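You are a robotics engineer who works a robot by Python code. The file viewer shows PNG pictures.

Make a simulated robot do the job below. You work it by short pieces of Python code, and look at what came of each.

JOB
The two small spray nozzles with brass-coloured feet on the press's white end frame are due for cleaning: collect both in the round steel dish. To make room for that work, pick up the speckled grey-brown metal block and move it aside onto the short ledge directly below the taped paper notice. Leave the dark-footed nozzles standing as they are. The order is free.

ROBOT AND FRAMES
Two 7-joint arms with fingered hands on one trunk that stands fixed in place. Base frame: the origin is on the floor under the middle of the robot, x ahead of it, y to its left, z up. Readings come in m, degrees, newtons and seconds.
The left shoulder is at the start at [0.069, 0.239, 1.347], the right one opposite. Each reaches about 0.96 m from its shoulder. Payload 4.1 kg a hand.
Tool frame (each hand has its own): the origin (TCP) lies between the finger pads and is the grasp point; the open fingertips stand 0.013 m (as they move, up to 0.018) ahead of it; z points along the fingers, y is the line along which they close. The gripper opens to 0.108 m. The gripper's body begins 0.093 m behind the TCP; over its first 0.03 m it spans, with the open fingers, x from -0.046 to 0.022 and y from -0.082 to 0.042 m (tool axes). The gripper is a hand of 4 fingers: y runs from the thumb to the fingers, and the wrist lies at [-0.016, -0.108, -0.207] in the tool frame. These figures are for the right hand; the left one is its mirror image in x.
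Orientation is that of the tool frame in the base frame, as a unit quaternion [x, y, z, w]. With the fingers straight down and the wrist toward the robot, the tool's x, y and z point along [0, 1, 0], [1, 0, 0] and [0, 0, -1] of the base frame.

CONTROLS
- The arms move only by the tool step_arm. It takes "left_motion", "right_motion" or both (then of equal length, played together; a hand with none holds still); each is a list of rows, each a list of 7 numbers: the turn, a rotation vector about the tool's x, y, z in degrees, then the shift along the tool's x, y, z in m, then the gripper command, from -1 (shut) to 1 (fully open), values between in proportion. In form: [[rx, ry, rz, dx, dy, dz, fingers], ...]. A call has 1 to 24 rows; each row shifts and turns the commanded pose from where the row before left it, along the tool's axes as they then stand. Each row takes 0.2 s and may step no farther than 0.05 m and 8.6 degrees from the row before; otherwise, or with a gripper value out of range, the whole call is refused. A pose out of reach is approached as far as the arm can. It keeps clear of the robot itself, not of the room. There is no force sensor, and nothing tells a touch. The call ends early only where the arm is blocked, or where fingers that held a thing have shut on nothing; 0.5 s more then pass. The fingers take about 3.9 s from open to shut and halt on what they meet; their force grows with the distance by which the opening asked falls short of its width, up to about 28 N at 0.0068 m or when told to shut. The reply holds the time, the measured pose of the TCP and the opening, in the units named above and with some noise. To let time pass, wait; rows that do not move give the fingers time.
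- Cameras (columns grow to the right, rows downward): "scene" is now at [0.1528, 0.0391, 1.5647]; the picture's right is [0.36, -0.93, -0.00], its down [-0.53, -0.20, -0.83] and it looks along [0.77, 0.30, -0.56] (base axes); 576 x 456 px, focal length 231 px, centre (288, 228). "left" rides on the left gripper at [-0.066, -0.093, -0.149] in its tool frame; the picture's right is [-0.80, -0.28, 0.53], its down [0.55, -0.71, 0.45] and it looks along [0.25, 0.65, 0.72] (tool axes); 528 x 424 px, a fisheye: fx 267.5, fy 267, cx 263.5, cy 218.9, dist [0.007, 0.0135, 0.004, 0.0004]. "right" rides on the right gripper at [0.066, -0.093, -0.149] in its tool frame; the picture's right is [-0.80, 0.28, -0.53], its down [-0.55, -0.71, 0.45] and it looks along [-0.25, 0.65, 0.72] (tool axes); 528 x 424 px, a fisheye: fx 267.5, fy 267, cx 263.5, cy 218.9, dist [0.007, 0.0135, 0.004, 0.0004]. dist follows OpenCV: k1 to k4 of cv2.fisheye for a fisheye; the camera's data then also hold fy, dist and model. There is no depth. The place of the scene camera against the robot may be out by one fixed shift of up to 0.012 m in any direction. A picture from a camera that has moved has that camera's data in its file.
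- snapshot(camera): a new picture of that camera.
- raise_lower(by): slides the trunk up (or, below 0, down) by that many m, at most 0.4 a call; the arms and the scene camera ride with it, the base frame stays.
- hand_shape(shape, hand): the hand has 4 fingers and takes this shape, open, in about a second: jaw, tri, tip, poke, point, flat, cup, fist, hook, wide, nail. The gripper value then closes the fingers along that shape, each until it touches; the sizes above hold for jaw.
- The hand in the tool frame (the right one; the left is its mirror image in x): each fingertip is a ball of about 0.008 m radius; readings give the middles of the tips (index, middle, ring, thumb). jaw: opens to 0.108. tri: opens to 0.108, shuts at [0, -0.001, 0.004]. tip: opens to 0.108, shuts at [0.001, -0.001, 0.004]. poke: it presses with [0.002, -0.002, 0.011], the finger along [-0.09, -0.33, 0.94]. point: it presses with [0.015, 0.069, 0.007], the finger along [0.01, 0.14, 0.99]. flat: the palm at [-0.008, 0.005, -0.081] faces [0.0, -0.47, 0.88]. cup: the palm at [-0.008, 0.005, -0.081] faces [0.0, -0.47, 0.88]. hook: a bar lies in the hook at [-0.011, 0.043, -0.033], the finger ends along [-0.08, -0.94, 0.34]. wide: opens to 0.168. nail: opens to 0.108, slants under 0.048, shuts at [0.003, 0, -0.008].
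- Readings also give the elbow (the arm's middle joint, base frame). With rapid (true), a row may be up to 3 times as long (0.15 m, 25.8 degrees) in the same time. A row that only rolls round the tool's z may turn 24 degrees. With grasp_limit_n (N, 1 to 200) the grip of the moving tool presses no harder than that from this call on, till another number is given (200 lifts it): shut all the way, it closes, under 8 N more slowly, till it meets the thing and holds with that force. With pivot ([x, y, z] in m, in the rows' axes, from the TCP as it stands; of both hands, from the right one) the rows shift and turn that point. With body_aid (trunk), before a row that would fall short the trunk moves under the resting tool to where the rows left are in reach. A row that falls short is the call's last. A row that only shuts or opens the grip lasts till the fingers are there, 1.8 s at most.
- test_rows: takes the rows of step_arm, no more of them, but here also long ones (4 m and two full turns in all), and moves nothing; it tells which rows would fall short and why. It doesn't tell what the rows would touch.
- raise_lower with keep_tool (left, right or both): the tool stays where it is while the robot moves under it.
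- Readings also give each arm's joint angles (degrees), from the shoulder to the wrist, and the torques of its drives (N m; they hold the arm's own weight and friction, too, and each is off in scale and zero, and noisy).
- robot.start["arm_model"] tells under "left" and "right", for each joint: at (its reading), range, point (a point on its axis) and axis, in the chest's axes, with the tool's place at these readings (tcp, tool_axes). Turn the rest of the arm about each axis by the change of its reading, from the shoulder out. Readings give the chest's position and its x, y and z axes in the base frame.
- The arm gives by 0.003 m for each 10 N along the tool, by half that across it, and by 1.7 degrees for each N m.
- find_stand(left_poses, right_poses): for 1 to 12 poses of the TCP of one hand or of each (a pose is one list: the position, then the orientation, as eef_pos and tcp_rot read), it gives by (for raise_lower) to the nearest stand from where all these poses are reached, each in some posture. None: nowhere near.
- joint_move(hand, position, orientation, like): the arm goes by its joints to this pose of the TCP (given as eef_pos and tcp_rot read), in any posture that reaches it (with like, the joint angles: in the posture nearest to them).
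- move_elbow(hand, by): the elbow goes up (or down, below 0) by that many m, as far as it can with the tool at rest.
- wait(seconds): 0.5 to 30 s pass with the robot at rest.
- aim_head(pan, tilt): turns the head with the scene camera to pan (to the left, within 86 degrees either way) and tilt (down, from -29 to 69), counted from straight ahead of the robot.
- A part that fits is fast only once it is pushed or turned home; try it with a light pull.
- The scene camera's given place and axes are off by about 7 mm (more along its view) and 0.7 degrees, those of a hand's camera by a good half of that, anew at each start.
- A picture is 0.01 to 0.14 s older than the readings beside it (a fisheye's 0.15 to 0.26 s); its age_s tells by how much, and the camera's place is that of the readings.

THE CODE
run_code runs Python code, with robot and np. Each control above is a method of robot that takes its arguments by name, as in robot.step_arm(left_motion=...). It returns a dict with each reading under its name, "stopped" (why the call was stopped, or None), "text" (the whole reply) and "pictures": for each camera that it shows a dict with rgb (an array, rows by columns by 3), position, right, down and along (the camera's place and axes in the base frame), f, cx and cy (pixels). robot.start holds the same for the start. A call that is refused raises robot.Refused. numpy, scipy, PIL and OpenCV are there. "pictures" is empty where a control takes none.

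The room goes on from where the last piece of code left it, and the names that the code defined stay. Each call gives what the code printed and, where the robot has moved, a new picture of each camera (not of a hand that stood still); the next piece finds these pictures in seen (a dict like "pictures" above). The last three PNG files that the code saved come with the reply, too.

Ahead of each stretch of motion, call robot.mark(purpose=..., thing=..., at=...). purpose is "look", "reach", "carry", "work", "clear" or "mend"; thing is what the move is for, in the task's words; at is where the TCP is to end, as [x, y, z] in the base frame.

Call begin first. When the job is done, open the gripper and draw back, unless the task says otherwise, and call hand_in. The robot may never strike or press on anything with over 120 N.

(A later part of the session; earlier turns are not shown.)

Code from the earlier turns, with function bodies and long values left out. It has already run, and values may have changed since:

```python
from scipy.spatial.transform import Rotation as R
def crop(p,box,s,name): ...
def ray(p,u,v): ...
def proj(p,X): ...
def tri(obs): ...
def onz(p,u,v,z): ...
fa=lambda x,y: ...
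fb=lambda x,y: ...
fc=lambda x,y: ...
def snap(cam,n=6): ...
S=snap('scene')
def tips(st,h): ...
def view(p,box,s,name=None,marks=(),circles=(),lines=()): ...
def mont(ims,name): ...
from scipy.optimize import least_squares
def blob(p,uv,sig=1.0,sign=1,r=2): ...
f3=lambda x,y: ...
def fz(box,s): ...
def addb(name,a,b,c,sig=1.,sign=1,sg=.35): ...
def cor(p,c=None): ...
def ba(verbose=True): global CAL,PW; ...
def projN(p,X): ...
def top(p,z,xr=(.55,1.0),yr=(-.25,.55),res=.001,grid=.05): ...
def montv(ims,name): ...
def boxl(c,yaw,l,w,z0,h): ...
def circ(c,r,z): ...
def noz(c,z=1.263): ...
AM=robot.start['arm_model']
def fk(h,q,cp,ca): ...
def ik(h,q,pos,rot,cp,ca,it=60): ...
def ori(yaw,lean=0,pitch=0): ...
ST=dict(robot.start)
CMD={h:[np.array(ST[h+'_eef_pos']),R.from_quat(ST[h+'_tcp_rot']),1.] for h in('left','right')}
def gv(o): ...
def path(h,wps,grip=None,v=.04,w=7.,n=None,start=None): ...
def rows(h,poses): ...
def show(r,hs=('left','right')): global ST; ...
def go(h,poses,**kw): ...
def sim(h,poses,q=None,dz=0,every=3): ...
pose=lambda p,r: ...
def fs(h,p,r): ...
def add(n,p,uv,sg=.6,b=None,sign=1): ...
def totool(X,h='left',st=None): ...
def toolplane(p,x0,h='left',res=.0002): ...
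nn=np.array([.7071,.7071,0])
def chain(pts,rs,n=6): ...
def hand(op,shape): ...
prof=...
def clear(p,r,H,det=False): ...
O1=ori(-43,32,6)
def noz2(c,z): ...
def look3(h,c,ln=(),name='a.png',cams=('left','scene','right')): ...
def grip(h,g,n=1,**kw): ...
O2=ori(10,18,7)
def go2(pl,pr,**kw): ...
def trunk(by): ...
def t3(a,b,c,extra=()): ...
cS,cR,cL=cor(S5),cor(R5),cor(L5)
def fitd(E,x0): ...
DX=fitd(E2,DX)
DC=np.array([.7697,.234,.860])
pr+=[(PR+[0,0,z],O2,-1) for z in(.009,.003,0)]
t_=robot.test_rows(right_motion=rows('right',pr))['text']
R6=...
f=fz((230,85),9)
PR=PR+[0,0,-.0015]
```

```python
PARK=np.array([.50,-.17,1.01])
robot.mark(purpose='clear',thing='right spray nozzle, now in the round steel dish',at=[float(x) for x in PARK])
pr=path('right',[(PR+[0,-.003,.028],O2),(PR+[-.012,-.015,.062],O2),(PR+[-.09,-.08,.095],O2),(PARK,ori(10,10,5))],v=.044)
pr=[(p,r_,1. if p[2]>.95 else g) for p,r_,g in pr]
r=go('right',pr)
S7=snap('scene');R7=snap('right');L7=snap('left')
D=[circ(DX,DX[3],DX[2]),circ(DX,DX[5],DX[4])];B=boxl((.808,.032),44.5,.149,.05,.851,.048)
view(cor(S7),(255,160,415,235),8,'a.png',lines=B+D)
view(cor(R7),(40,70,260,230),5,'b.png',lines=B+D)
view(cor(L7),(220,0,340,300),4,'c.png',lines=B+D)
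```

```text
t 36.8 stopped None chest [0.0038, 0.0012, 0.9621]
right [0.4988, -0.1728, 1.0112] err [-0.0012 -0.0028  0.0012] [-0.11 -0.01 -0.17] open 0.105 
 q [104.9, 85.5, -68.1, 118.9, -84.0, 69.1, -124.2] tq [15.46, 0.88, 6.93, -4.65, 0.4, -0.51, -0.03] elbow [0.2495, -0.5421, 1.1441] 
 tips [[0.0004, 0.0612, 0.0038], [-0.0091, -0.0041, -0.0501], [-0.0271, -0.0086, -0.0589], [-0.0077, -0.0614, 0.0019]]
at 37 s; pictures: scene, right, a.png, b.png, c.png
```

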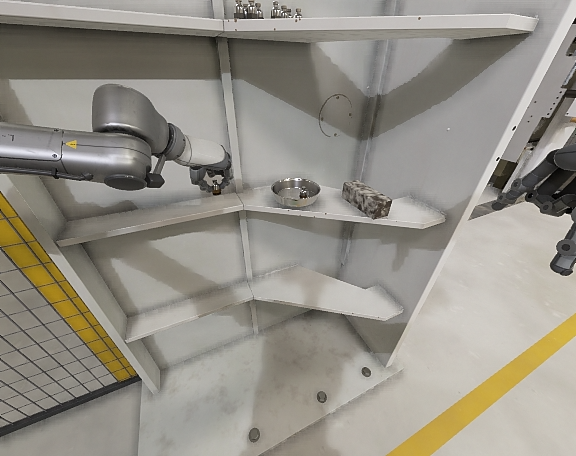

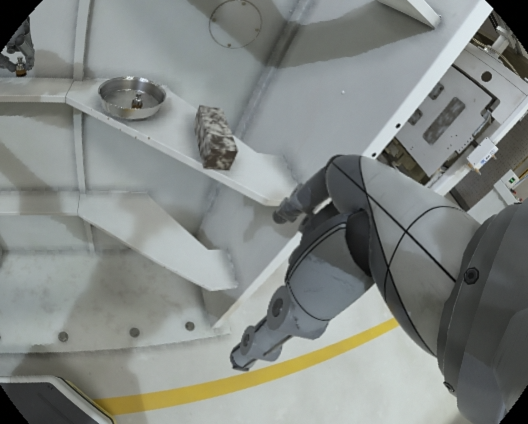

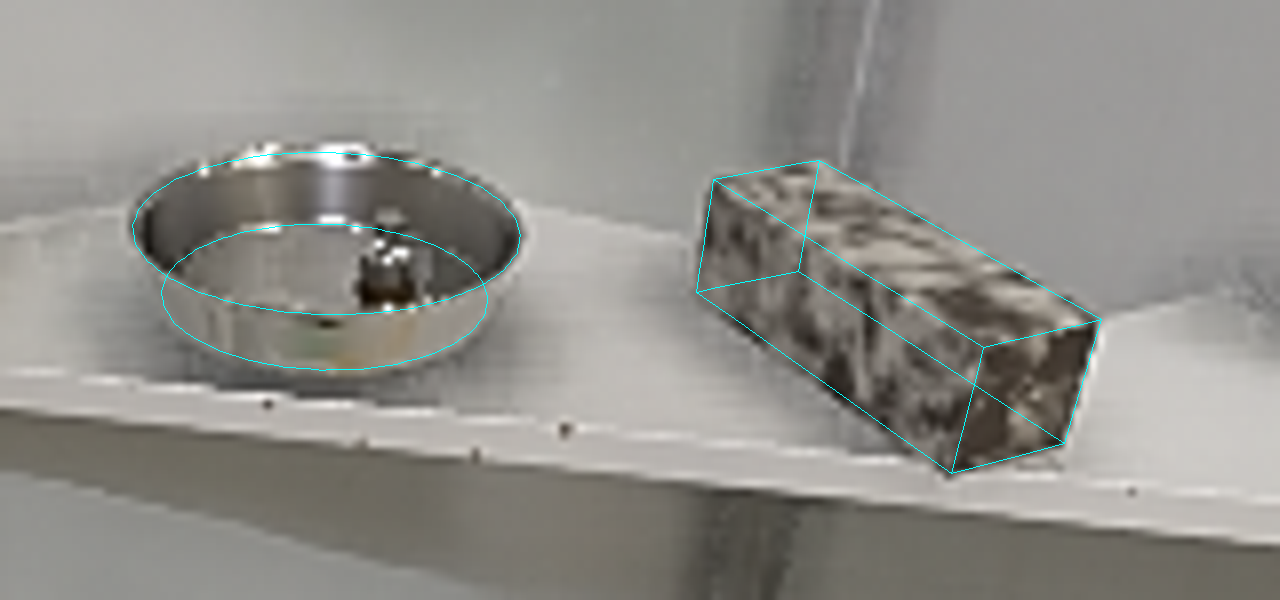

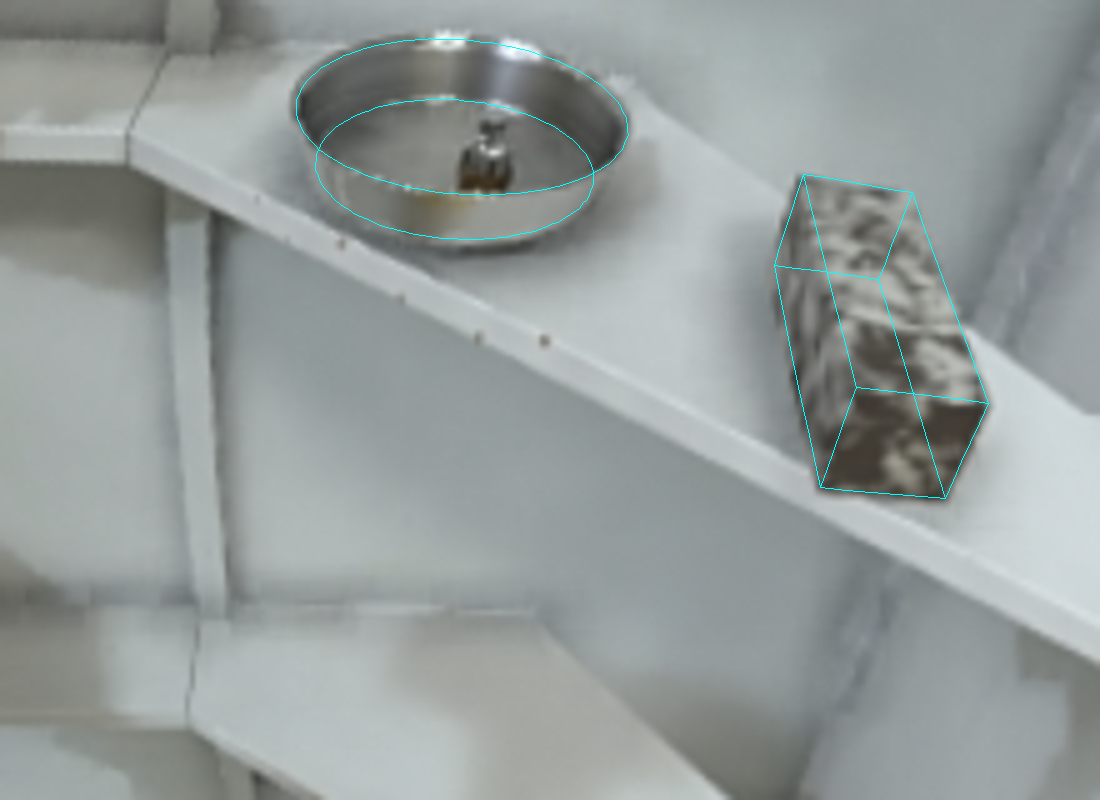

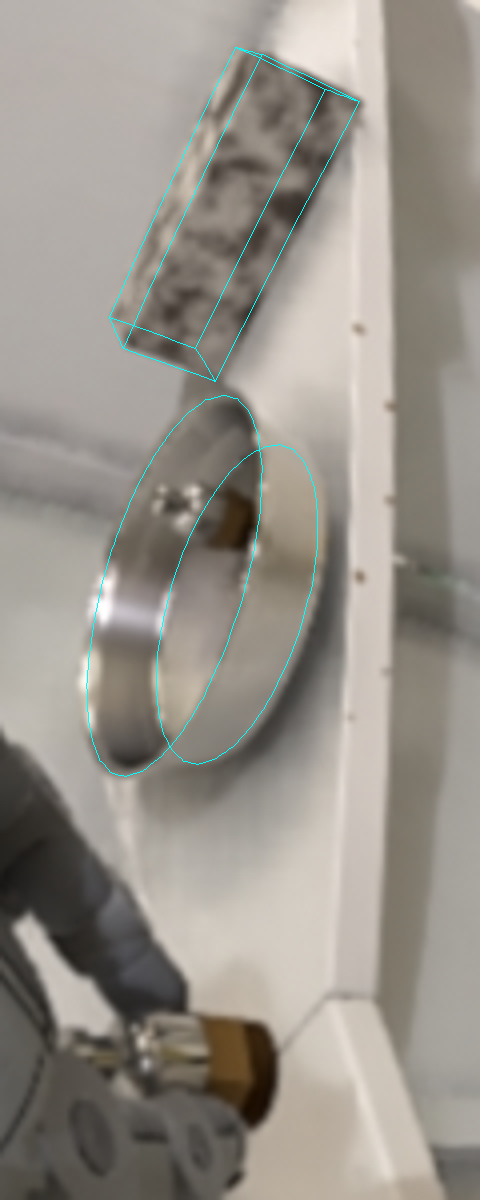

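```python
PL=DC+[.010,.020,.0185]
robot.mark(purpose='carry',thing='left spray nozzle with brass-coloured foot, into the round steel dish',at=[float(x) for x in PL])
pl=path('left',[(PL+[-.024,.018,.05],O1),(PL+[0,0,.018],O1)],v=.038)
pl+=[(PL+[0,0,z],O1,-1) for z in(.009,.003,0)]
q=sim('left',pl);t_=robot.test_rows(left_motion=rows('left',pl))['text'];print(t_)
if 'every row' in t_:
    r=go('left',pl);_=look3('left',PL)
```

```text
0 [0.598 0.374 0.943] q [-35. 121.  39. 128.  67. -36.  20.] e0.0000 elb [0.15 0.57 1.15] wr [0.44  0.39  1.115]
3 [0.678 0.324 0.94 ] q [-44. 138.  42. 115.  63. -27.  31.] e0.0000 elb [0.23 0.5  1.19] wr [0.52  0.34  1.112]
6 [0.763 0.267 0.924] q [-66. 147.  66.  99.  66. -33.  26.] e0.0246 elb [0.31 0.47 1.15] wr [0.601 0.301 1.103]
9 [0.78  0.254 0.888] q [-66. 147.  61.  97.  59. -28.  34.] e0.0743 elb [0.31 0.47 1.15] wr [0.608 0.321 1.085]
11 [0.78  0.254 0.878] q [-66. 147.  59.  97.  56. -27.  37.] e0.0784 elb [0.31 0.47 1.15] wr [0.607 0.323 1.078]
left hand would fall short: row 7, 8, 9 (row 7: joint 1, 2 at its end (1 is at the shoulder); short by 0.017 m and 0.0 degrees; another posture of the arm reaches the last pose; with body_aid the robot looks for a place from which the rows are in reach)
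left fingertips at the last pose, as now bent (base frame): [[0.792, 0.244, 0.878], [0.754, 0.24, 0.937], [0.759, 0.251, 0.953], [0.768, 0.266, 0.875]]
at 37 s; pictures: scene
```

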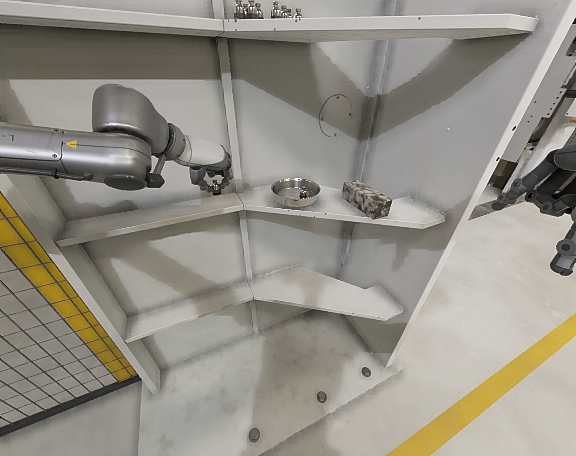

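```python
cp=np.array(ST['chest position']);ca=ST['chest axes']
OFF={h:np.array(ST[h+'_eef_pos'])-fk(h,ST[h+'_joint angles'],cp,ca)[0] for h in AM};print(OFF)
def ikm(h,q0,pos,rot,dz=0):
    # posture with the greatest margin from the joint ends
    from scipy.optimize import minimize
    rg=np.array(AM[h]['range'])
    def eq(x):
        p,M,_,_=fk(h,x[:7]*50,cp+OFF[h]+[0,0,dz],ca);return np.r_[(pos-p)*5,(rot*R.from_matrix(M).inv()).as_rotvec()]
    s=minimize(lambda x:-x[7],np.r_[np.array(q0)/50,0],constraints=[dict(type='eq',fun=eq),dict(type='ineq',fun=lambda x:np.r_[x[:7]-rg[:,0]/50-x[7],rg[:,1]/50-x[:7]-x[7]])],method='SLSQP',options=dict(maxiter=25,ftol=1e-4))
    return (s.x*50).round(1)
NR=np.array([.7622,.2072])
def dishclear(p,r_,op=.034):
    s=np.vstack(list(hand(op,'tip').values()));X=r_.apply(s[:,:3])+p;ra=s[:,3]
    rr=np.linalg.norm(X[:,:2]-DC[:2],axis=1);hh=X[:,2]-DC[2];w=np.c_[np.linspace(.062,.070,10),np.linspace(0,.029,10)]
    a=(np.hypot(rr[:,None]-w[:,0],hh[:,None]-w[:,1]).min(1)-ra).min()
    rr=np.linalg.norm(X[:,:2]-NR,axis=1)
    b=(np.hypot(np.maximum(rr[:,None]-prof[:,0],0),hh[:,None]-prof[:,1]).min(1)-ra).min()
    return round(a,4),round(b,4)
for off in((-.01,.02),(-.02,.02),(-.01,.035),(-.025,.01),(-.02,.035)):
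    for yaw in(-20,-43,-60,-80):
        p=DC+[off[0]-.002,off[1]-.002,.0195];o=ori(yaw,32,6)
        print(off,yaw,dishclear(p,o),[ikm('left',[-60,143,50,100,60,-27,30],p,o,dz)[7] for dz in(0,-.12)])
```

```text
{'left': array([ 0.00222884, -0.00032813, -0.00203455]), 'right': array([ 0.00294145, -0.00080436, -0.00197557])}
(-0.01, 0.02) -20 (np.float64(0.0039), np.float64(0.0117)) [np.float64(-9.5), np.float64(-8.8)]
(-0.01, 0.02) -43 (np.float64(0.001), np.float64(-0.0026)) [np.float64(-3.8), np.float64(-2.2)]
(-0.01, 0.02) -60 (np.float64(0.0002), np.float64(-0.0077)) [np.float64(-2.0), np.float64(-0.4)]
(-0.01, 0.02) -80 (np.float64(0.0006), np.float64(-0.0032)) [np.float64(-4.3), np.float64(-2.4)]
(-0.02, 0.02) -20 (np.float64(-0.0039), np.float64(0.0046)) [np.float64(-8.5), np.float64(-7.7)]
(-0.02, 0.02) -43 (np.float64(-0.0051), np.float64(-0.0053)) [np.float64(-2.8), np.float64(-1.0)]
(-0.02, 0.02) -60 (np.float64(-0.0049), np.float64(-0.0031)) [np.float64(-0.9), np.float64(0.9)]
(-0.02, 0.02) -80 (np.float64(-0.0034), np.float64(0.0018)) [np.float64(-3.0), np.float64(-0.9)]
(-0.01, 0.035) -20 (np.float64(-0.0034), np.float64(0.0178)) [np.float64(-8.2), np.float64(-7.4)]
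(-0.01, 0.035) -43 (np.float64(-0.0083), np.float64(0.0071)) [np.float64(-2.8), np.float64(-1.0)]
(-0.01, 0.035) -60 (np.float64(-0.0095), np.float64(0.0053)) [np.float64(-1.2), np.float64(0.5)]
(-0.01, 0.035) -80 (np.float64(-0.0093), np.float64(0.0102)) [np.float64(-3.7), np.float64(-1.8)]
(-0.025, 0.01) -20 (np.float64(-0.0049), np.float64(-0.004)) [np.float64(-9.0), np.float64(-8.1)]
(-0.025, 0.01) -43 (np.float64(-0.0045), np.float64(-0.0084)) [np.float64(-3.0), np.float64(-1.3)]
(-0.025, 0.01) -60 (np.float64(-0.0029), np.float64(-0.0071)) [np.float64(-1.0), np.float64(0.8)]
(-0.025, 0.01) -80 (np.float64(0.0009), np.float64(-0.0018)) [np.float64(-2.8), np.float64(-0.6)]
(-0.02, 0.035) -20 (np.float64(-0.0096), np.float64(0.0142)) [np.float64(-7.2), np.float64(-6.2)]
(-0.02, 0.035) -43 (np.float64(-0.0083), np.float64(0.0061)) [np.float64(-1.7), np.float64(0.2)]
(-0.02, 0.035) -60 (np.float64(-0.0083), np.float64(0.0091)) [np.float64(-0.1), np.float64(1.8)]
(-0.02, 0.035) -80 (np.float64(-0.0091), np.float64(0.0141)) [np.float64(-2.4), np.float64(-0.3)]
at 37 s; pictures: none, as the robot has not moved
```

```python
print('fence',onz(cor(S),*f3(495,1235),.1),onz(cor(S),*f3(175,1365),.1))
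from matplotlib.path import Path as MP
LED=np.array([[.368,.686],[.684,.368],[.767,-.129],[.831,-.189],[.929,-.096],[.882,-.049],[.917,.262],[.436,.76]])
def polyd(P,poly):
    d=np.full(len(P),9.)
    for a,b in zip(poly,np.roll(poly,-1,0)):
        t=np.clip((P-a)@(b-a)/((b-a)@(b-a)),0,1);d=np.minimum(d,np.linalg.norm(P-a-t[:,None]*(b-a),axis=1))
    return np.where(MP(poly).contains_points(P),0,d)
def envd(X,ra):
    dh=polyd(X[:,:2],LED);o={}
    for nm,z0,z1 in(('low',.83,.852),('up',1.245,1.266),('top',1.653,1.75)):
        o[nm]=(np.hypot(dh,np.maximum(np.maximum(z0-X[:,2],X[:,2]-z1),0))-ra).min()
    o['wall']=(.826-X@nn-ra).min()
    o['postL']=(polyd(X[:,:2],np.array([[.35,.67],[.44,.76],[.41,.79],[.32,.70]]))-ra).min()
    o['postR']=(polyd(X[:,:2],np.array([[.80,-.225],[1.08,.06],[1.1,.04],[.825,-.245]]))-ra).min()
    o['dish']=(np.hypot(np.maximum(np.linalg.norm(X[:,:2]-DC[:2],axis=1)-.076,0),np.maximum(X[:,2]-.9,0))-ra).min()
    return o
HS=np.vstack(list(hand(.02,'tip').values())+[[[-.066,-.093,-.149,.035]],[[0,0,.004,.022]]])
def armsph(h,q,HS=HS,dz=0):
    p,M,P,A=fk(h,q,cp+OFF[h]+[0,0,dz],ca);s=HS.copy()
    if h=='right':s[:,0]*=-1
    a=chain([P[1],P[3],P[4],P[5]],[.08,.08,.06,.06])
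    return p,M,P,np.r_[s[:,:3]@M.T+p,a[:,:3]],np.r_[s[:,3],a[:,3]]
def jline(h,q0,q1,n=21,pr=False):
    o=[armsph(h,np.array(q0)*(1-t)+np.array(q1)*t) for t in np.linspace(0,1,n)];ps=np.array([x[0] for x in o]);a,b=ps[0],ps[-1]
    t=np.clip((ps-a)@(b-a)/((b-a)@(b-a)+1e-9),0,1);dev=np.linalg.norm(ps-a-t[:,None]*(b-a),axis=1).max()
    es=[envd(x[3],x[4]) for x in o];cl={k:round(float(min(e[k] for e in es)),3) for k in es[0]}
    upv=o[0][1].T@[0,0,1];tilt=max(np.degrees(np.arccos(np.clip((x[1]@upv)[2],-1,1))) for x in o)
    if pr:
        for x,e in zip(o[::2],es[::2]):print(x[0].round(3),'elb',x[2][3].round(2),round(min(e.values()),3))
    return round(float(dev),3),round(float(min(a[2],b[2])-ps[:,2].min()),3),round(tilt),sorted(cl.items(),key=lambda x:x[1])[:2]
def ikq3(h,q0,pos,rot,q3,dz=0):
    def eq(x):
        p,M,_,_=fk(h,np.r_[x[:2],q3,x[2:]],cp+OFF[h]+[0,0,dz],ca);return np.r_[(pos-p)*5,(rot*R.from_matrix(M).inv()).as_rotvec()]
    s=least_squares(eq,np.r_[q0[:2],q0[3:]]);return np.r_[s.x[:2],q3,s.x[2:]],s.cost
q0=np.array(ST['left_joint angles'])
for pos in((.587,.38,.945),(.62,.30,.96),(.68,.30,.96),(.74,.275,.95),(.60,.22,.97)):
    for q3 in(-135,-110,-90,-70,-50):
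        q1,c=ikq3('left',[110,55,0,125,60,-38,20],np.array(pos),O1,q3);print(pos,q1.round(0),c<1e-6,jline('left',q0,q1))
```

```text
fence [0.36543679 0.77754822 0.1       ] [0.06544247 1.10810621 0.1       ]
Traceback (most recent call last):
  File "code37", line 3, in <module>
    from matplotlib.path import Path as MP
ModuleNotFoundError: No module named 'matplotlib'
at 37 s; pictures: none, as the robot has not moved
```

```python
LED=np.array([[.368,.686],[.684,.368],[.767,-.129],[.831,-.189],[.929,-.096],[.882,-.049],[.917,.262],[.436,.76]])
def polyd(P,poly):
    d=np.full(len(P),9.);ins=np.zeros(len(P),bool)
    for a,b in zip(poly,np.roll(poly,-1,0)):
        t=np.clip((P-a)@(b-a)/((b-a)@(b-a)),0,1);d=np.minimum(d,np.linalg.norm(P-a-t[:,None]*(b-a),axis=1))
        ins^=((a[1]>P[:,1])!=(b[1]>P[:,1]))&(P[:,0]<a[0]+(P[:,1]-a[1])*(b[0]-a[0])/(b[1]-a[1]+1e-12))
    return np.where(ins,0,d)
def envd(X,ra):
    dh=polyd(X[:,:2],LED);o={}
    for nm,z0,z1 in(('low',.83,.852),('up',1.245,1.266),('top',1.653,1.75)):
        o[nm]=(np.hypot(dh,np.maximum(np.maximum(z0-X[:,2],X[:,2]-z1),0))-ra).min()
    o['wall']=(.826-X@nn-ra).min()
    o['postL']=(polyd(X[:,:2],np.array([[.35,.67],[.44,.76],[.41,.79],[.32,.70]]))-ra).min()
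    o['postR']=(polyd(X[:,:2],np.array([[.80,-.225],[1.08,.06],[1.1,.04],[.825,-.245]]))-ra).min()
    o['dish']=(np.hypot(np.maximum(np.linalg.norm(X[:,:2]-DC[:2],axis=1)-.076,0),np.maximum(X[:,2]-.9,0))-ra).min()
    return o
HS=np.vstack(list(hand(.02,'tip').values())+[[[-.066,-.093,-.149,.035]],[[0,0,.004,.022]]])
def armsph(h,q,HS=HS,dz=0):
    p,M,P,A=fk(h,q,cp+OFF[h]+[0,0,dz],ca);s=HS.copy()
    if h=='right':s[:,0]*=-1
    a=chain([P[1],P[3],P[4],P[5]],[.08,.08,.06,.06])
    return p,M,P,np.r_[s[:,:3]@M.T+p,a[:,:3]],np.r_[s[:,3],a[:,3]]
def jline(h,q0,q1,n=21,pr=False):
    o=[armsph(h,np.array(q0)*(1-t)+np.array(q1)*t) for t in np.linspace(0,1,n)];ps=np.array([x[0] for x in o]);a,b=ps[0],ps[-1]
    t=np.clip((ps-a)@(b-a)/((b-a)@(b-a)+1e-9),0,1);dev=np.linalg.norm(ps-a-t[:,None]*(b-a),axis=1).max()
    es=[envd(x[3],x[4]) for x in o];cl={k:round(float(min(e[k] for e in es)),3) for k in es[0]}
    upv=o[0][1].T@[0,0,1];tilt=max(np.degrees(np.arccos(np.clip((x[1]@upv)[2],-1,1))) for x in o)
    if pr:
        for x,e in zip(o[::2],es[::2]):print(x[0].round(3),'elb',x[2][3].round(2),round(min(e.values()),3))
    return round(float(dev),3),round(float(min(a[2],b[2])-ps[:,2].min()),3),round(tilt),sorted(cl.items(),key=lambda x:x[1])[:2]
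def ikq3(h,q0,pos,rot,q3,dz=0):
    def eq(x):
        p,M,_,_=fk(h,np.r_[x[:2],q3,x[2:]],cp+OFF[h]+[0,0,dz],ca);return np.r_[(pos-p)*5,(rot*R.from_matrix(M).inv()).as_rotvec()]
    s=least_squares(eq,np.r_[q0[:2],q0[3:]].astype(float));return np.r_[s.x[:2],q3,s.x[2:]],s.cost
q0=np.array(ST['left_joint angles'])
for pos in((.587,.38,.945),(.62,.30,.96),(.68,.30,.96),(.74,.275,.95),(.60,.22,.97)):
    for q3 in(-135,-110,-90,-70,-50):
        q1,c=ikq3('left',[110,55,0,125,60,-38,20],np.array(pos),O1,q3);print(pos,q1.round(0),c<1e-6,jline('left',q0,q1))
```

```text
(0.587, 0.38, 0.945) [ 138.  102. -135.  133.   62.  -40.   19.] True (0.068, 0.012, 6, [('low', 0.06), ('wall', 0.077)])
(0.587, 0.38, 0.945) [ 116.  104. -110.  134.   64.  -43.   17.] True (0.066, 0.006, 4, [('low', 0.067), ('wall', 0.081)])
(0.587, 0.38, 0.945) [ 99. 104. -90. 134.  66. -46.  16.] True (0.062, 0.003, 3, [('low', 0.071), ('wall', 0.085)])
(0.587, 0.38, 0.945) [ 81. 103. -70. 134.  67. -48.  15.] True (0.058, 0.001, 2, [('low', 0.074), ('wall', 0.089)])
(0.587, 0.38, 0.945) [ 63. 102. -50. 134.  68. -51.  13.] True (0.056, 0.0, 2, [('low', 0.077), ('wall', 0.092)])
(0.62, 0.3, 0.96) [ 138.   87. -135.  131.   56.  -38.   36.] True (0.056, 0.029, 15, [('low', 0.052), ('dish', 0.06)])
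(0.62, 0.3, 0.96) [ 119.   91. -110.  132.   60.  -47.   30.] True (0.058, 0.014, 11, [('low', 0.061), ('dish', 0.076)])
(0.62, 0.3, 0.96) [103.  91. -90. 132.  61. -52.  27.] True (0.059, 0.007, 9, [('low', 0.067), ('postL', 0.08)])
(0.62, 0.3, 0.96) [ 86.  90. -70. 132.  63. -59.  24.] True (0.062, 0.002, 8, [('postL', 0.068), ('low', 0.072)])
(0.62, 0.3, 0.96) [ 71.  85. -50. 132.  63. -66.  20.] True (0.069, 0.0, 7, [('postL', 0.054), ('low', 0.073)])
(0.68, 0.3, 0.96) [ 135.   79. -135.  121.   58.  -31.   36.] True (0.071, 0.049, 21, [('dish', 0.009), ('low', 0.026)])
(0.68, 0.3, 0.96) [ 116.   84. -110.  121.   62.  -42.   27.] True (0.076, 0.028, 15, [('dish', 0.033), ('low', 0.04)])
(0.68, 0.3, 0.96) [101.  84. -90. 122.  63. -50.  23.] True (0.081, 0.017, 12, [('dish', 0.042), ('low', 0.05)])
(0.68, 0.3, 0.96) [ 86.  83. -70. 121.  63. -58.  19.] True (0.087, 0.01, 10, [('dish', 0.044), ('wall', 0.051)])
(0.68, 0.3, 0.96) [ 72.  77. -50. 121.  62. -67.  14.] True (0.099, 0.007, 9, [('wall', 0.044), ('postL', 0.044)])
(0.74, 0.275, 0.95) [ 130.   69. -135.  110.   59.  -26.   39.] True (0.092, 0.081, 27, [('dish', -0.022), ('low', -0.015)])
(0.74, 0.275, 0.95) [ 114.   74. -110.  111.   62.  -39.   28.] True (0.098, 0.053, 20, [('dish', -0.018), ('low', 0.013)])
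(0.74, 0.275, 0.95) [100.  75. -90. 111.  62. -48.  22.] True (0.106, 0.039, 17, [('dish', 0.001), ('wall', 0.023)])
(0.74, 0.275, 0.95) [ 85.  73. -70. 111.  61. -58.  16.] True (0.117, 0.03, 14, [('dish', 0.012), ('wall', 0.015)])
(0.74, 0.275, 0.95) [ 72.  67. -50. 110.  58. -69.  10.] True (0.133, 0.026, 12, [('wall', 0.005), ('dish', 0.014)])
(0.6, 0.22, 0.97) [ 142.   77. -135.  136.   53.  -41.   52.] True (0.05, 0.028, 22, [('dish', 0.058), ('low', 0.062)])
(0.6, 0.22, 0.97) [ 123.   82. -110.  136.   57.  -53.   43.] True (0.048, 0.015, 17, [('low', 0.069), ('postL', 0.07)])
(0.6, 0.22, 0.97) [108.  83. -90. 137.  59. -61.  39.] True (0.051, 0.009, 14, [('postL', 0.064), ('low', 0.073)])
(0.6, 0.22, 0.97) [ 92.  81. -70. 137.  61. -69.  35.] True (0.057, 0.005, 12, [('postL', 0.053), ('low', 0.075)])
(0.6, 0.22, 0.97) [ 77.  75. -50. 136.  60. -79.  30.] True (0.067, 0.006, 11, [('postL', 0.044), ('low', 0.073)])
at 37 s; pictures: none, as the robot has not moved
```

```python
q=q0.copy()
for q3 in range(40,-111,-15):
    q,c=ikq3('left',q,np.array([.587,.38,.945]),O1,q3);print(q.round(0),c<1e-6,fk('left',q,cp,ca)[2][3].round(3))
J1=np.array([.635,.31,.955])
qj,c=ikq3('left',[100,85,0,125,60,-48,20],J1,O1,-88);print(qj.round(1),jline('left',q0,qj,pr=True))
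OB=ori(-45.5,20,0);GB=np.array([.808,.032,.878])
def simc(h,poses,q,dz=0):
    worst={}
    for p,r_,g in poses:
        q,e,P=ik(h,q,p,r_,cp+OFF[h]+[0,0,dz],ca);x=armsph(h,q,dz=dz)
        for k,v in envd(x[3][-18:],x[4][-18:]).items():worst[k]=round(min(worst.get(k,9),v),3)
        worst['e']=max(worst.get('e',0),round(e,4))
    print(p.round(3),q.round(0),'elb',P[3].round(2),{k:float(v) for k,v in worst.items()});return q
q=simc('left',path('left',[(PL+[-.024,.012,.05],O1),(PL,O1)],start=(J1,O1,0)),qj)
q=simc('left',path('left',[(PL+[0,0,.07],O1),(GB+[-.01,0,.07],OB),(GB,OB)],start=(PL,O1,0)),q)
WB=np.array([.62,.10,.94])
q=simc('left',path('left',[(GB+[-.01,0,.04],OB),(WB,OB)],start=(GB,OB,0)),q)
q=simc('left',path('left',[((.812,.12,1.32),OB),((.812,.12,1.29),OB)],start=(WB+[0,0,.385],OB,0)),q,.385)
```

```text
[-34. 119.  40. 128.  69. -38.  18.] True [0.132 0.572 1.14 ]
[-21. 122.  25. 129.  69. -33.  20.] True [0.128 0.562 1.161]
[-11. 128.  10. 129.  66. -25.  26.] True [0.124 0.538 1.197]
[ -7. 140.  -5. 127.  46. -10.  48.] True [0.124 0.488 1.25 ]
[  4. 137. -20. 126.   7.  -1.  81.] False [0.089 0.506 1.238]
[ 51.  99. -35. 133.  69. -55.  12.] True [0.16  0.604 1.056]
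[ 63. 102. -50. 134.  68. -51.  13.] True [0.153 0.6   1.077]
[ 76. 103. -65. 134.  67. -48.  14.] True [0.149 0.597 1.09 ]
[ 90. 104. -80. 134.  66. -47.  15.] True [0.146 0.595 1.1  ]
[103. 104. -95. 134.  65. -45.  16.] True [0.144 0.592 1.109]
[ 116.  104. -110.  134.   64.  -43.   17.] True [0.142 0.589 1.119]
[0.585 0.378 0.944] elb [0.13 0.57 1.14] 0.086
[0.581 0.409 0.952] elb [0.12 0.58 1.13] 0.084
[0.579 0.431 0.954] elb [0.11 0.59 1.11] 0.081
[0.58  0.442 0.952] elb [0.1 0.6 1.1] 0.076
[0.585 0.442 0.946] elb [0.11 0.6  1.08] 0.07
[0.594 0.431 0.939] elb [0.12 0.61 1.07] 0.064
[0.604 0.411 0.935] elb [0.15 0.61 1.06] 0.061
[0.615 0.385 0.934] elb [0.17 0.6  1.06] 0.063
[0.624 0.357 0.936] elb [0.19 0.59 1.07] 0.072
[0.631 0.331 0.943] elb [0.22 0.58 1.09] 0.077
[0.635 0.31  0.955] elb [0.23 0.57 1.11] 0.071
[ 99.5  90.5 -88.  129.6  61.6 -51.3  24.6] (0.066, 0.01, 9, [('low', 0.061), ('dish', 0.071)])
[0.78  0.254 0.878] [ 92.  68. -91. 105.  53. -45.  27.] elb [0.36 0.49 1.07] {'low': 0.153, 'up': 0.117, 'top': 0.486, 'wall': 0.135, 'postL': 0.067, 'postR': 0.414, 'dish': 0.109, 'e': 0.0}
[0.808 0.032 0.878] [101.  39. -89.  82.  76. -51.  22.] elb [0.45 0.32 1.09] {'low': 0.165, 'up': 0.05, 'top': 0.448, 'wall': 0.135, 'postL': 0.099, 'postR': 0.224, 'dish': 0.12, 'e': 0.0}
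[0.62 0.1  0.94] [108.  64. -87. 125.  73. -61.  41.] elb [0.36 0.45 1.15] {'low': 0.184, 'up': 0.077, 'top': 0.452, 'wall': 0.17, 'postL': 0.139, 'postR': 0.225, 'dish': 0.153, 'e': 0.0}
[0.812 0.12  1.29 ] [101.  49. -89.  84.  81. -51.  13.] elb [0.43 0.38 1.49] {'low': 0.577, 'up': 0.165, 'top': 0.074, 'wall': 0.162, 'postL': 0.142, 'postR': 0.282, 'dish': 0.53, 'e': 0.0}
at 37 s; pictures: none, as the robot has not moved
```

```python
J1=np.array([.625,.31,.96]);qj,c=ikq3('left',qj,J1,O1,-85);print(qj.round(1),jline('left',q0,qj))
r=robot.joint_move(hand='left',position=[float(x) for x in J1],orientation=[float(x) for x in O1.as_quat()],like=[float(x) for x in qj])
CMD['left']=[J1,O1,-1];show(r)
_=look3('left',J1)
```

```text
[ 98.1  91.6 -85.  131.1  62.6 -52.8  24.2] (0.063, 0.005, 9, [('low', 0.068), ('postL', 0.079)])
Traceback (most recent call last):
  File "code40", line 3, in <module>
    r=robot.joint_move(hand='left',position=[float(x) for x in J1],orientation=[float(x) for x in O1.as_quat()],like=[float(x) for x in qj])
Refused: it found no way there; nothing moved
at 37 s; pictures: scene
```

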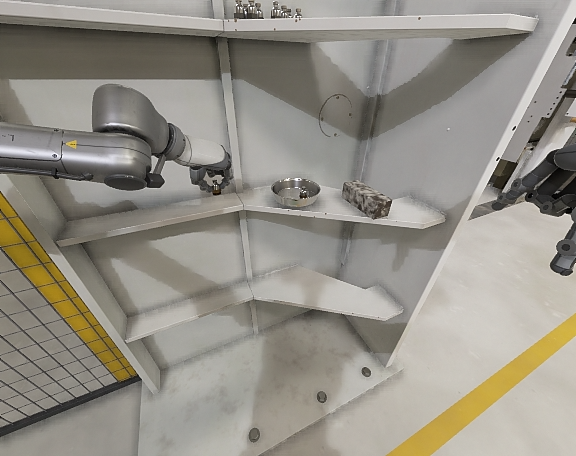

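```python
done=False
for pos,q3 in(((.62,.27,.98),-90),((.62,.27,.98),-70),((.60,.25,.98),-100),((.60,.22,.97),-90),((.57,.28,.99),-85)):
    J1=np.array(pos);qj,c=ikq3('left',qj,J1,O1,q3);jl=jline('left',q0,qj);print(pos,qj.round(1),jl)
    if jl[3][0][1]<.05 or c>1e-6: continue
    try:
        r=robot.joint_move(hand='left',position=[float(x) for x in J1],orientation=[float(x) for x in O1.as_quat()],like=[float(x) for x in qj])
        CMD['left']=[J1,O1,-1];show(r);done=True;break
    except robot.Refused as e: print('refused',e)
if done:_=look3('left',J1)
```

```text
(0.62, 0.27, 0.98) [106.7  87.6 -90.  132.1  63.6 -55.8  29.3] (0.058, 0.0, 12, [('postL', 0.074), ('low', 0.075)])
refused it found no way there; nothing moved
(0.62, 0.27, 0.98) [ 90.7  85.9 -70.  131.9  64.4 -62.9  26. ] (0.062, 0.0, 10, [('postL', 0.062), ('low', 0.079)])
refused it found no way there; nothing moved
(0.6, 0.25, 0.98) [ 116.2   87.  -100.   135.8   61.8  -54.9   35.4] (0.05, 0.002, 13, [('low', 0.077), ('postL', 0.077)])
refused it found no way there; nothing moved
(0.6, 0.22, 0.97) [107.6  82.7 -90.  136.7  59.4 -60.6  38.9] (0.051, 0.009, 14, [('postL', 0.064), ('low', 0.073)])
refused it found no way there; nothing moved
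(0.57, 0.28, 0.99) [106.2  93.9 -85.  139.6  67.1 -59.   29. ] (0.048, 0.0, 8, [('low', 0.086), ('postL', 0.092)])
refused it found no way there; nothing moved
at 37 s; pictures: scene
```

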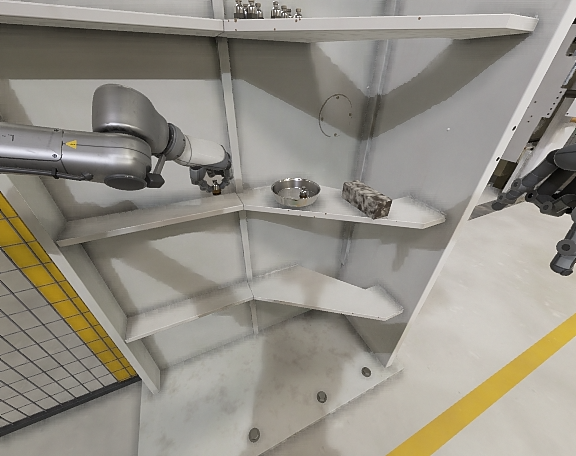

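```python
done=False
for pos,q3 in(((.68,.27,.98),-90),((.68,.22,.98),-95),((.70,.22,.99),-100),((.68,.25,.99),-115),((.67,.28,.98),-70)):
    J1=np.array(pos);qj,c=ikq3('left',qj,J1,O1,q3);jl=jline('left',q0,qj);print(pos,qj.round(1),jl)
    if jl[3][0][1]<.045 or c>1e-6: continue
    try:
        r=robot.joint_move(hand='left',position=[float(x) for x in J1],orientation=[float(x) for x in O1.as_quat()],like=[float(x) for x in qj])
        CMD['left']=[J1,O1,-1];show(r);done=True;break
    except robot.Refused as e: print('refused',e)
if done:_=look3('left',J1)
```

```text
(0.68, 0.27, 0.98) [104.7  81.2 -90.  121.3  64.5 -52.9  24.9] (0.078, 0.009, 14, [('dish', 0.044), ('low', 0.057)])
(0.68, 0.22, 0.98) [109.9  75.6 -95.  121.8  62.  -54.   32.5] (0.075, 0.018, 18, [('dish', 0.026), ('low', 0.051)])
(0.7, 0.22, 0.99) [ 114.2   73.6 -100.   117.3   64.5  -50.6   30.9] (0.08, 0.02, 20, [('dish', 0.018), ('low', 0.047)])
(0.68, 0.25, 0.99) [ 125.3   77.6 -115.   120.8   64.7  -43.4   32.4] (0.069, 0.022, 20, [('dish', 0.023), ('low', 0.049)])
(0.67, 0.28, 0.98) [ 89.4  81.5 -70.  122.7  64.7 -60.7  20.4] (0.083, 0.0, 11, [('postL', 0.054), ('wall', 0.058)])
refused it found no way there; nothing moved
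at 37 s; pictures: scene
```

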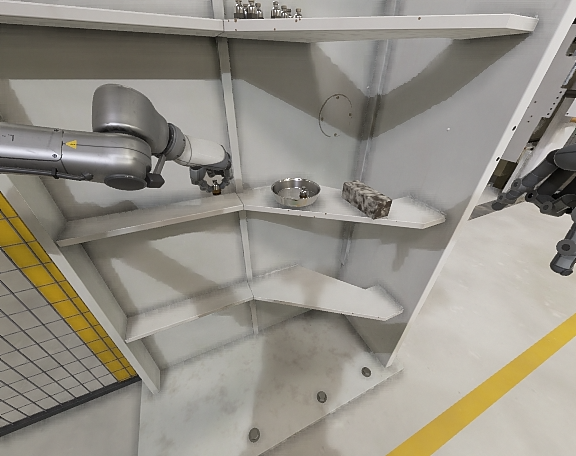

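```python
P_=CMD['left'][0]
def swivel(q,pos,rot,q1s):
    out=[]
    for a in q1s:
        def eq(x):
            p,M,_,_=fk('left',np.r_[a,x],cp+OFF['left'],ca);return np.r_[(pos-p)*5,(rot*R.from_matrix(M).inv()).as_rotvec()]
        x0=np.array(q[1:],float);x0[1]-=a-q[0]
        s=least_squares(eq,x0);q=np.r_[a,s.x];x=armsph('left',q);out.append(q)
        print('   ',q.round(0),s.cost<1e-6,x[2][3].round(3),round(min(envd(x[3],x[4]).values()),3))
    return out
for d in((-.03,.03,0),(-.045,.045,0),(-.06,.06,0),(-.07,0,0)):
    pl=path('left',[(P_+d,O1)]);q=simc('left',pl,q0);swivel(q,P_+d,O1,np.linspace(q[0],100,5))
    for dz in(0,-.06):
        a=path('left',[(P_+d+np.array([0,0,dz]),O1)]);b=path('left',[(PL+[-.024,.018,.05],O1),(PL,O1)],start=a[-1])
        print(d,dz,robot.test_rows(left_motion=rows('left',a+b))['text'][:130])
```

```text
[0.557 0.41  0.943] [-30. 110.  41. 131.  73. -44.   9.] elb [0.1 0.6 1.1] {'low': 0.248, 'up': 0.147, 'top': 0.502, 'wall': 0.182, 'postL': 0.126, 'postR': 0.652, 'dish': 0.319, 'e': 0.0}
    [-30. 110.  41. 131.  73. -44.   9.] True [0.101 0.597 1.096] 0.083
    [  2. 108.  10. 133.  73. -45.   9.] True [0.104 0.6   1.088] 0.083
    [ 35. 111. -25. 135.  73. -42.  10.] True [0.1   0.595 1.105] 0.083
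    [ 67. 111. -58. 136.  71. -43.  10.] True [0.101 0.597 1.1  ] 0.083
    [100. 111. -92. 137.  69. -44.  10.] True [0.102 0.598 1.099] 0.083
(-0.03, 0.03, 0) 0 left hand would fall short: row 11, 12, 13 (row 11: joint 1, 2 at its end (1 is at the shoulder); short by 0.027 m and 0.0 degrees
(-0.03, 0.03, 0) -0.06 left hand would fall short: row 12, 13, 14 (row 12: joint 1, 2 at its end (1 is at the shoulder); short by 0.027 m and 0.0 degrees
[0.542 0.425 0.943] [-29. 105.  42. 132.  75. -47.   5.] elb [0.09 0.61 1.07] {'low': 0.248, 'up': 0.147, 'top': 0.502, 'wall': 0.182, 'postL': 0.122, 'postR': 0.651, 'dish': 0.319, 'e': 0.0}
    [-29. 105.  42. 132.  75. -47.   5.] True [0.085 0.606 1.071] 0.083
    [  3.  96.  17. 134.  75. -59.   2.] True [0.107 0.618 1.013] 0.083
    [ 35. 119. -31. 136.  75. -33.  10.] True [0.07  0.579 1.141] 0.083
    [ 68. 115. -60. 137.  74. -40.   7.] True [0.076 0.594 1.109] 0.083
    [100. 114. -92. 138.  72. -43.   6.] True [0.079 0.599 1.095] 0.083
(-0.045, 0.045, 0) 0 every row is in reach
left fingertips at the last pose, as now bent (base frame): [[0.792, 0.244, 0.878], [0.754, 0.241, 0.937], [
(-0.045, 0.045, 0) -0.06 every row is in reach
left fingertips at the last pose, as now bent (base frame): [[0.792, 0.244, 0.878], [0.754, 0.24, 0.937], [0
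[0.527 0.44  0.943] [-28. 100.  44. 133.  77. -51.   1.] elb [0.07 0.61 1.05] {'low': 0.247, 'up': 0.147, 'top': 0.502, 'wall': 0.182, 'postL': 0.12, 'postR': 0.65, 'dish': 0.318, 'e': 0.0}
    [-28. 100.  44. 133.  77. -51.   1.] True [0.071 0.613 1.046] 0.083
    [  4.  88.  23. 135.  76. -68.  -3.] True [0.11  0.621 0.96 ] 0.083
    [ 36. 125. -35. 137.  77. -26.   8.] True [0.046 0.561 1.168] 0.083
    [ 68. 119. -61. 138.  77. -37.   4.] True [0.052 0.589 1.117] 0.083
    [100. 117. -91. 138.  75. -42.   2.] True [0.057 0.599 1.091] 0.083
(-0.06, 0.06, 0) 0 every row is in reach
left fingertips at the last pose, as now bent (base frame): [[0.792, 0.244, 0.878], [0.754, 0.24, 0.937], [0
(-0.06, 0.06, 0) -0.06 every row is in reach
left fingertips at the last pose, as now bent (base frame): [[0.792, 0.244, 0.878], [0.754, 0.24, 0.937], [0
[0.517 0.38  0.943] [-28. 106.  43. 140.  70. -51.  15.] elb [0.09 0.6  1.08] {'low': 0.253, 'up': 0.154, 'top': 0.504, 'wall': 0.191, 'postL': 0.133, 'postR': 0.649, 'dish': 0.319, 'e': 0.0}
    [-28. 106.  43. 140.  70. -51.  15.] True [0.088 0.604 1.076] 0.117
    [  4.  99.  17. 142.  72. -59.  12.] True [0.106 0.615 1.033] 0.117
    [ 36. 120. -28. 143.  68. -37.  20.] True [0.068 0.577 1.144] 0.117
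    [ 68. 115. -57. 145.  68. -44.  17.] True [0.078 0.594 1.11 ] 0.117
    [100. 114. -90. 145.  67. -47.  16.] True [0.082 0.599 1.097] 0.117
(-0.07, 0, 0) 0 every row is in reach
left fingertips at the last pose, as now bent (base frame): [[0.792, 0.244, 0.878], [0.754, 0.24, 0.937], [0
(-0.07, 0, 0) -0.06 left hand would fall short: row 14, 15, 16 (row 14: joint 1, 2 at its end (1 is at the shoulder); short by 0.028 m and 0.0 degrees
at 37 s; pictures: scene
```

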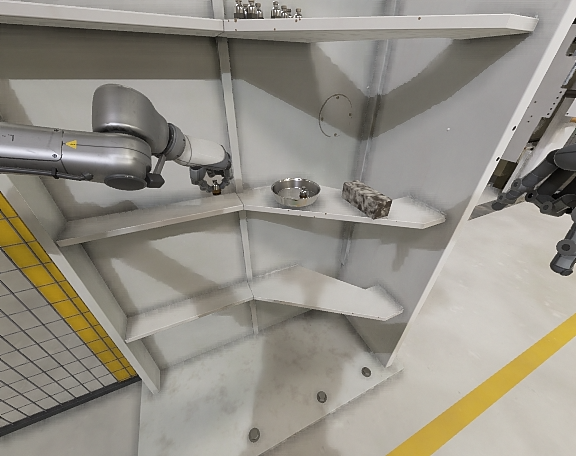

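```python
V1=P_+[-.052,.052,0];V2=np.array([.66,.33,.945])
a=path('left',[(V1,O1)]);b=path('left',[(V2,O1)],start=a[-1],v=.036)
rest=[(PL+[-.024,.018,.05],O1,-1),(PL,O1,-1),(PL+[0,0,.07],O1,-1),(GB+[-.01,0,.07],OB,-1),(GB,OB,-1),(GB+[0,0,.04],OB,-1),(WB,OB,-1)]
t_=robot.test_rows(left_motion=rows('left',a+b+rest))['text'];print(t_)
t2=robot.test_rows(left_motion=rows('left',a+b+rest[:2]))['text'];print(t2)
if 'every row' in t2:
    r=go('left',a+b);_=look3('left',V2)
```

```text
every row is in reach
left fingertips at the last pose, as now bent (base frame): [[0.631, 0.089, 0.936], [0.607, 0.092, 1.002], [0.616, 0.103, 1.016], [0.608, 0.112, 0.937]]
every row is in reach
left fingertips at the last pose, as now bent (base frame): [[0.792, 0.244, 0.878], [0.754, 0.241, 0.937], [0.759, 0.251, 0.953], [0.768, 0.266, 0.875]]
t 40.2 stopped None chest [0.0041, 0.001, 0.9623]
left [0.6585, 0.3299, 0.9466] err [-0.0015 -0.0001  0.0016] [-0.12  0.02  0.1 ] open 0.019 
 q [-41.1, 135.4, 40.8, 117.9, 64.2, -28.3, 29.9] tq [15.07, 4.4, 8.06, -6.08, -0.75, 0.44, 0.07] elbow [0.2061, 0.512, 1.1935] 
 tips [[0.0, 0.0162, 0.0043], [0.0089, -0.0027, -0.0631], [0.0266, -0.0053, -0.0703], [0.0, -0.0173, 0.003]]
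at 40 s; pictures: scene, left, a.png
```

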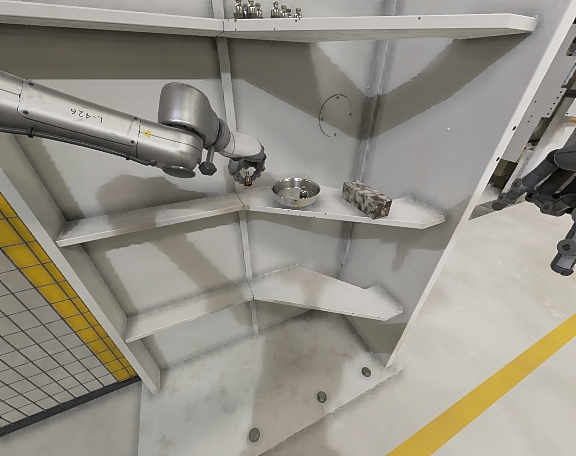

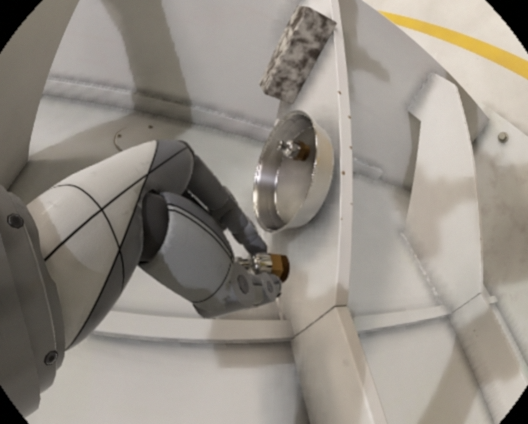

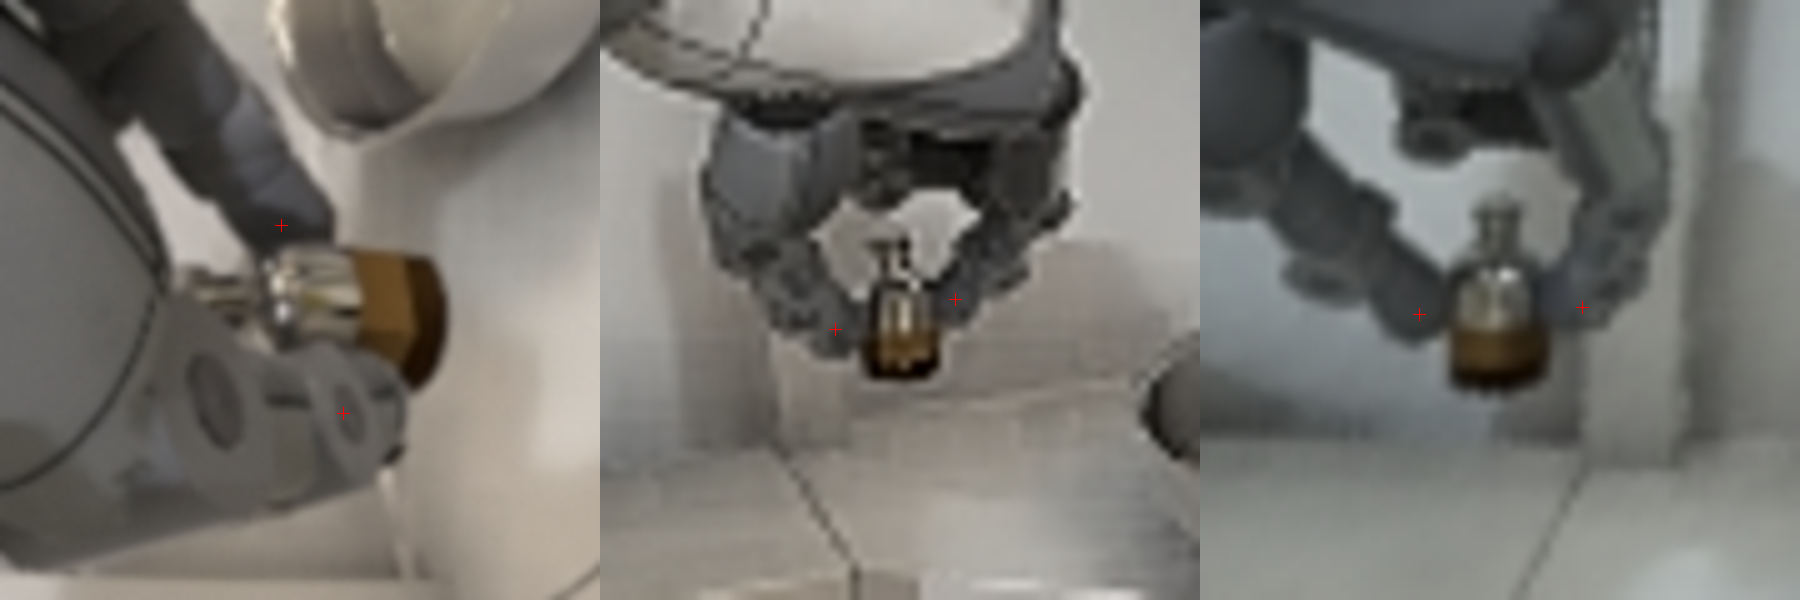

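```python
tail=[(PL+[-.024,.018,.05],O1),(PL+[0,0,.016],O1)]
print('direct',robot.test_rows(left_motion=rows('left',path('left',tail)))['text'][:300])
for v1 in((.60,.37,.945),(.57,.40,.945),(.55,.42,.945),(.54,.43,.945),(.53,.44,.945),(.515,.45,.945),(.52,.40,.945),(.55,.40,.90)):
    a=path('left',[(v1,O1)],v=.045);b=path('left',tail,start=a[-1],v=.04)
    print(v1,len(a+b),robot.test_rows(left_motion=rows('left',a+b))['text'][:120].replace('\n',' '))
```

```text
direct left hand would fall short: row 4, 5, 6 (row 4: joint 1, 2 at its end (1 is at the shoulder); short by 0.015 m and 0.0 degrees; another posture of the arm reaches the last pose; with body_aid the robot looks for a place from which the rows are in reach)
left fingertips at the last pose, as now bent 
(0.6, 0.37, 0.945) 12 left hand would fall short: row 10, 11, 12 (row 10: joint 1, 2 at its end (1 is at the shoulder); short by 0.017 m and 0
(0.57, 0.4, 0.945) 14 left hand would fall short: row 12, 13, 14 (row 12: joint 1, 2 at its end (1 is at the shoulder); short by 0.015 m and 0
(0.55, 0.42, 0.945) 16 every row is in reach left fingertips at the last pose, as now bent (base frame): [[0.792, 0.244, 0.894], [0.754, 0.24, 
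(0.54, 0.43, 0.945) 16 left hand would fall short: row 14, 15, 16 (row 14: joint 1, 2 at its end (1 is at the shoulder); short by 0.015 m and 0
(0.53, 0.44, 0.945) 17 every row is in reach left fingertips at the last pose, as now bent (base frame): [[0.792, 0.244, 0.894], [0.755, 0.24, 
(0.515, 0.45, 0.945) 18 left hand would fall short: row 16, 17, 18 (row 16: joint 1, 2 at its end (1 is at the shoulder); short by 0.017 m and 0
(0.52, 0.4, 0.945) 16 left hand would fall short: row 14, 15, 16 (row 14: joint 1, 2 at its end (1 is at the shoulder); short by 0.015 m and 0
(0.55, 0.4, 0.9) 15 left hand would fall short: row 13, 14, 15 (row 13: joint 1, 2 at its end (1 is at the shoulder); short by 0.018 m and 0
at 40 s; pictures: scene
```

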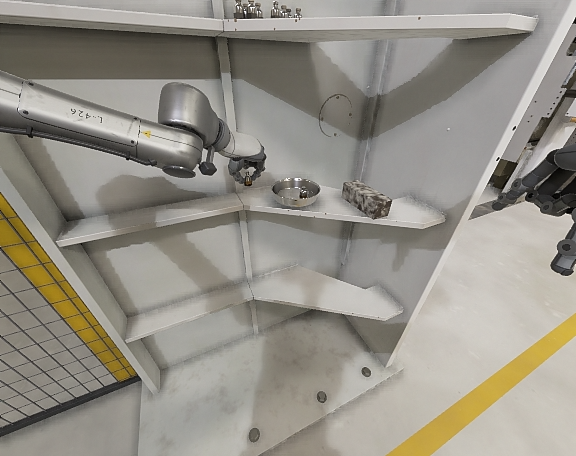

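```python
cands={}
for v1 in((.56,.41,.945),(.555,.415,.945),(.55,.42,.945),(.545,.425,.945),(.535,.435,.945),(.53,.44,.945)):
    o=[]
    for dw in(0,1,2,3):
        a=path('left',[(v1,O1)],v=.045);b=path('left',tail,start=a[-1],v=.04);pl=a+[a[-1]]*dw+b+[(PL+[0,0,z],O1,-1) for z in(.008,.003,0)]
        ok=['every row' in robot.test_rows(left_motion=rows('left',pl))['text'] for i in range(2)];o.append(ok);cands[v1,dw]=(pl,all(ok))
    print(v1,len(pl),o)
```

```text
(0.56, 0.41, 0.945) 21 [[False, False], [False, False], [False, False], [False, False]]
(0.555, 0.415, 0.945) 21 [[True, True], [True, True], [True, True], [True, True]]
(0.55, 0.42, 0.945) 22 [[True, True], [True, True], [True, True], [True, True]]
(0.545, 0.425, 0.945) 22 [[False, False], [False, False], [False, False], [False, False]]
(0.535, 0.435, 0.945) 22 [[True, True], [True, True], [False, False], [True, True]]
(0.53, 0.44, 0.945) 23 [[True, True], [True, True], [True, True], [True, True]]
at 40 s; pictures: scene
```

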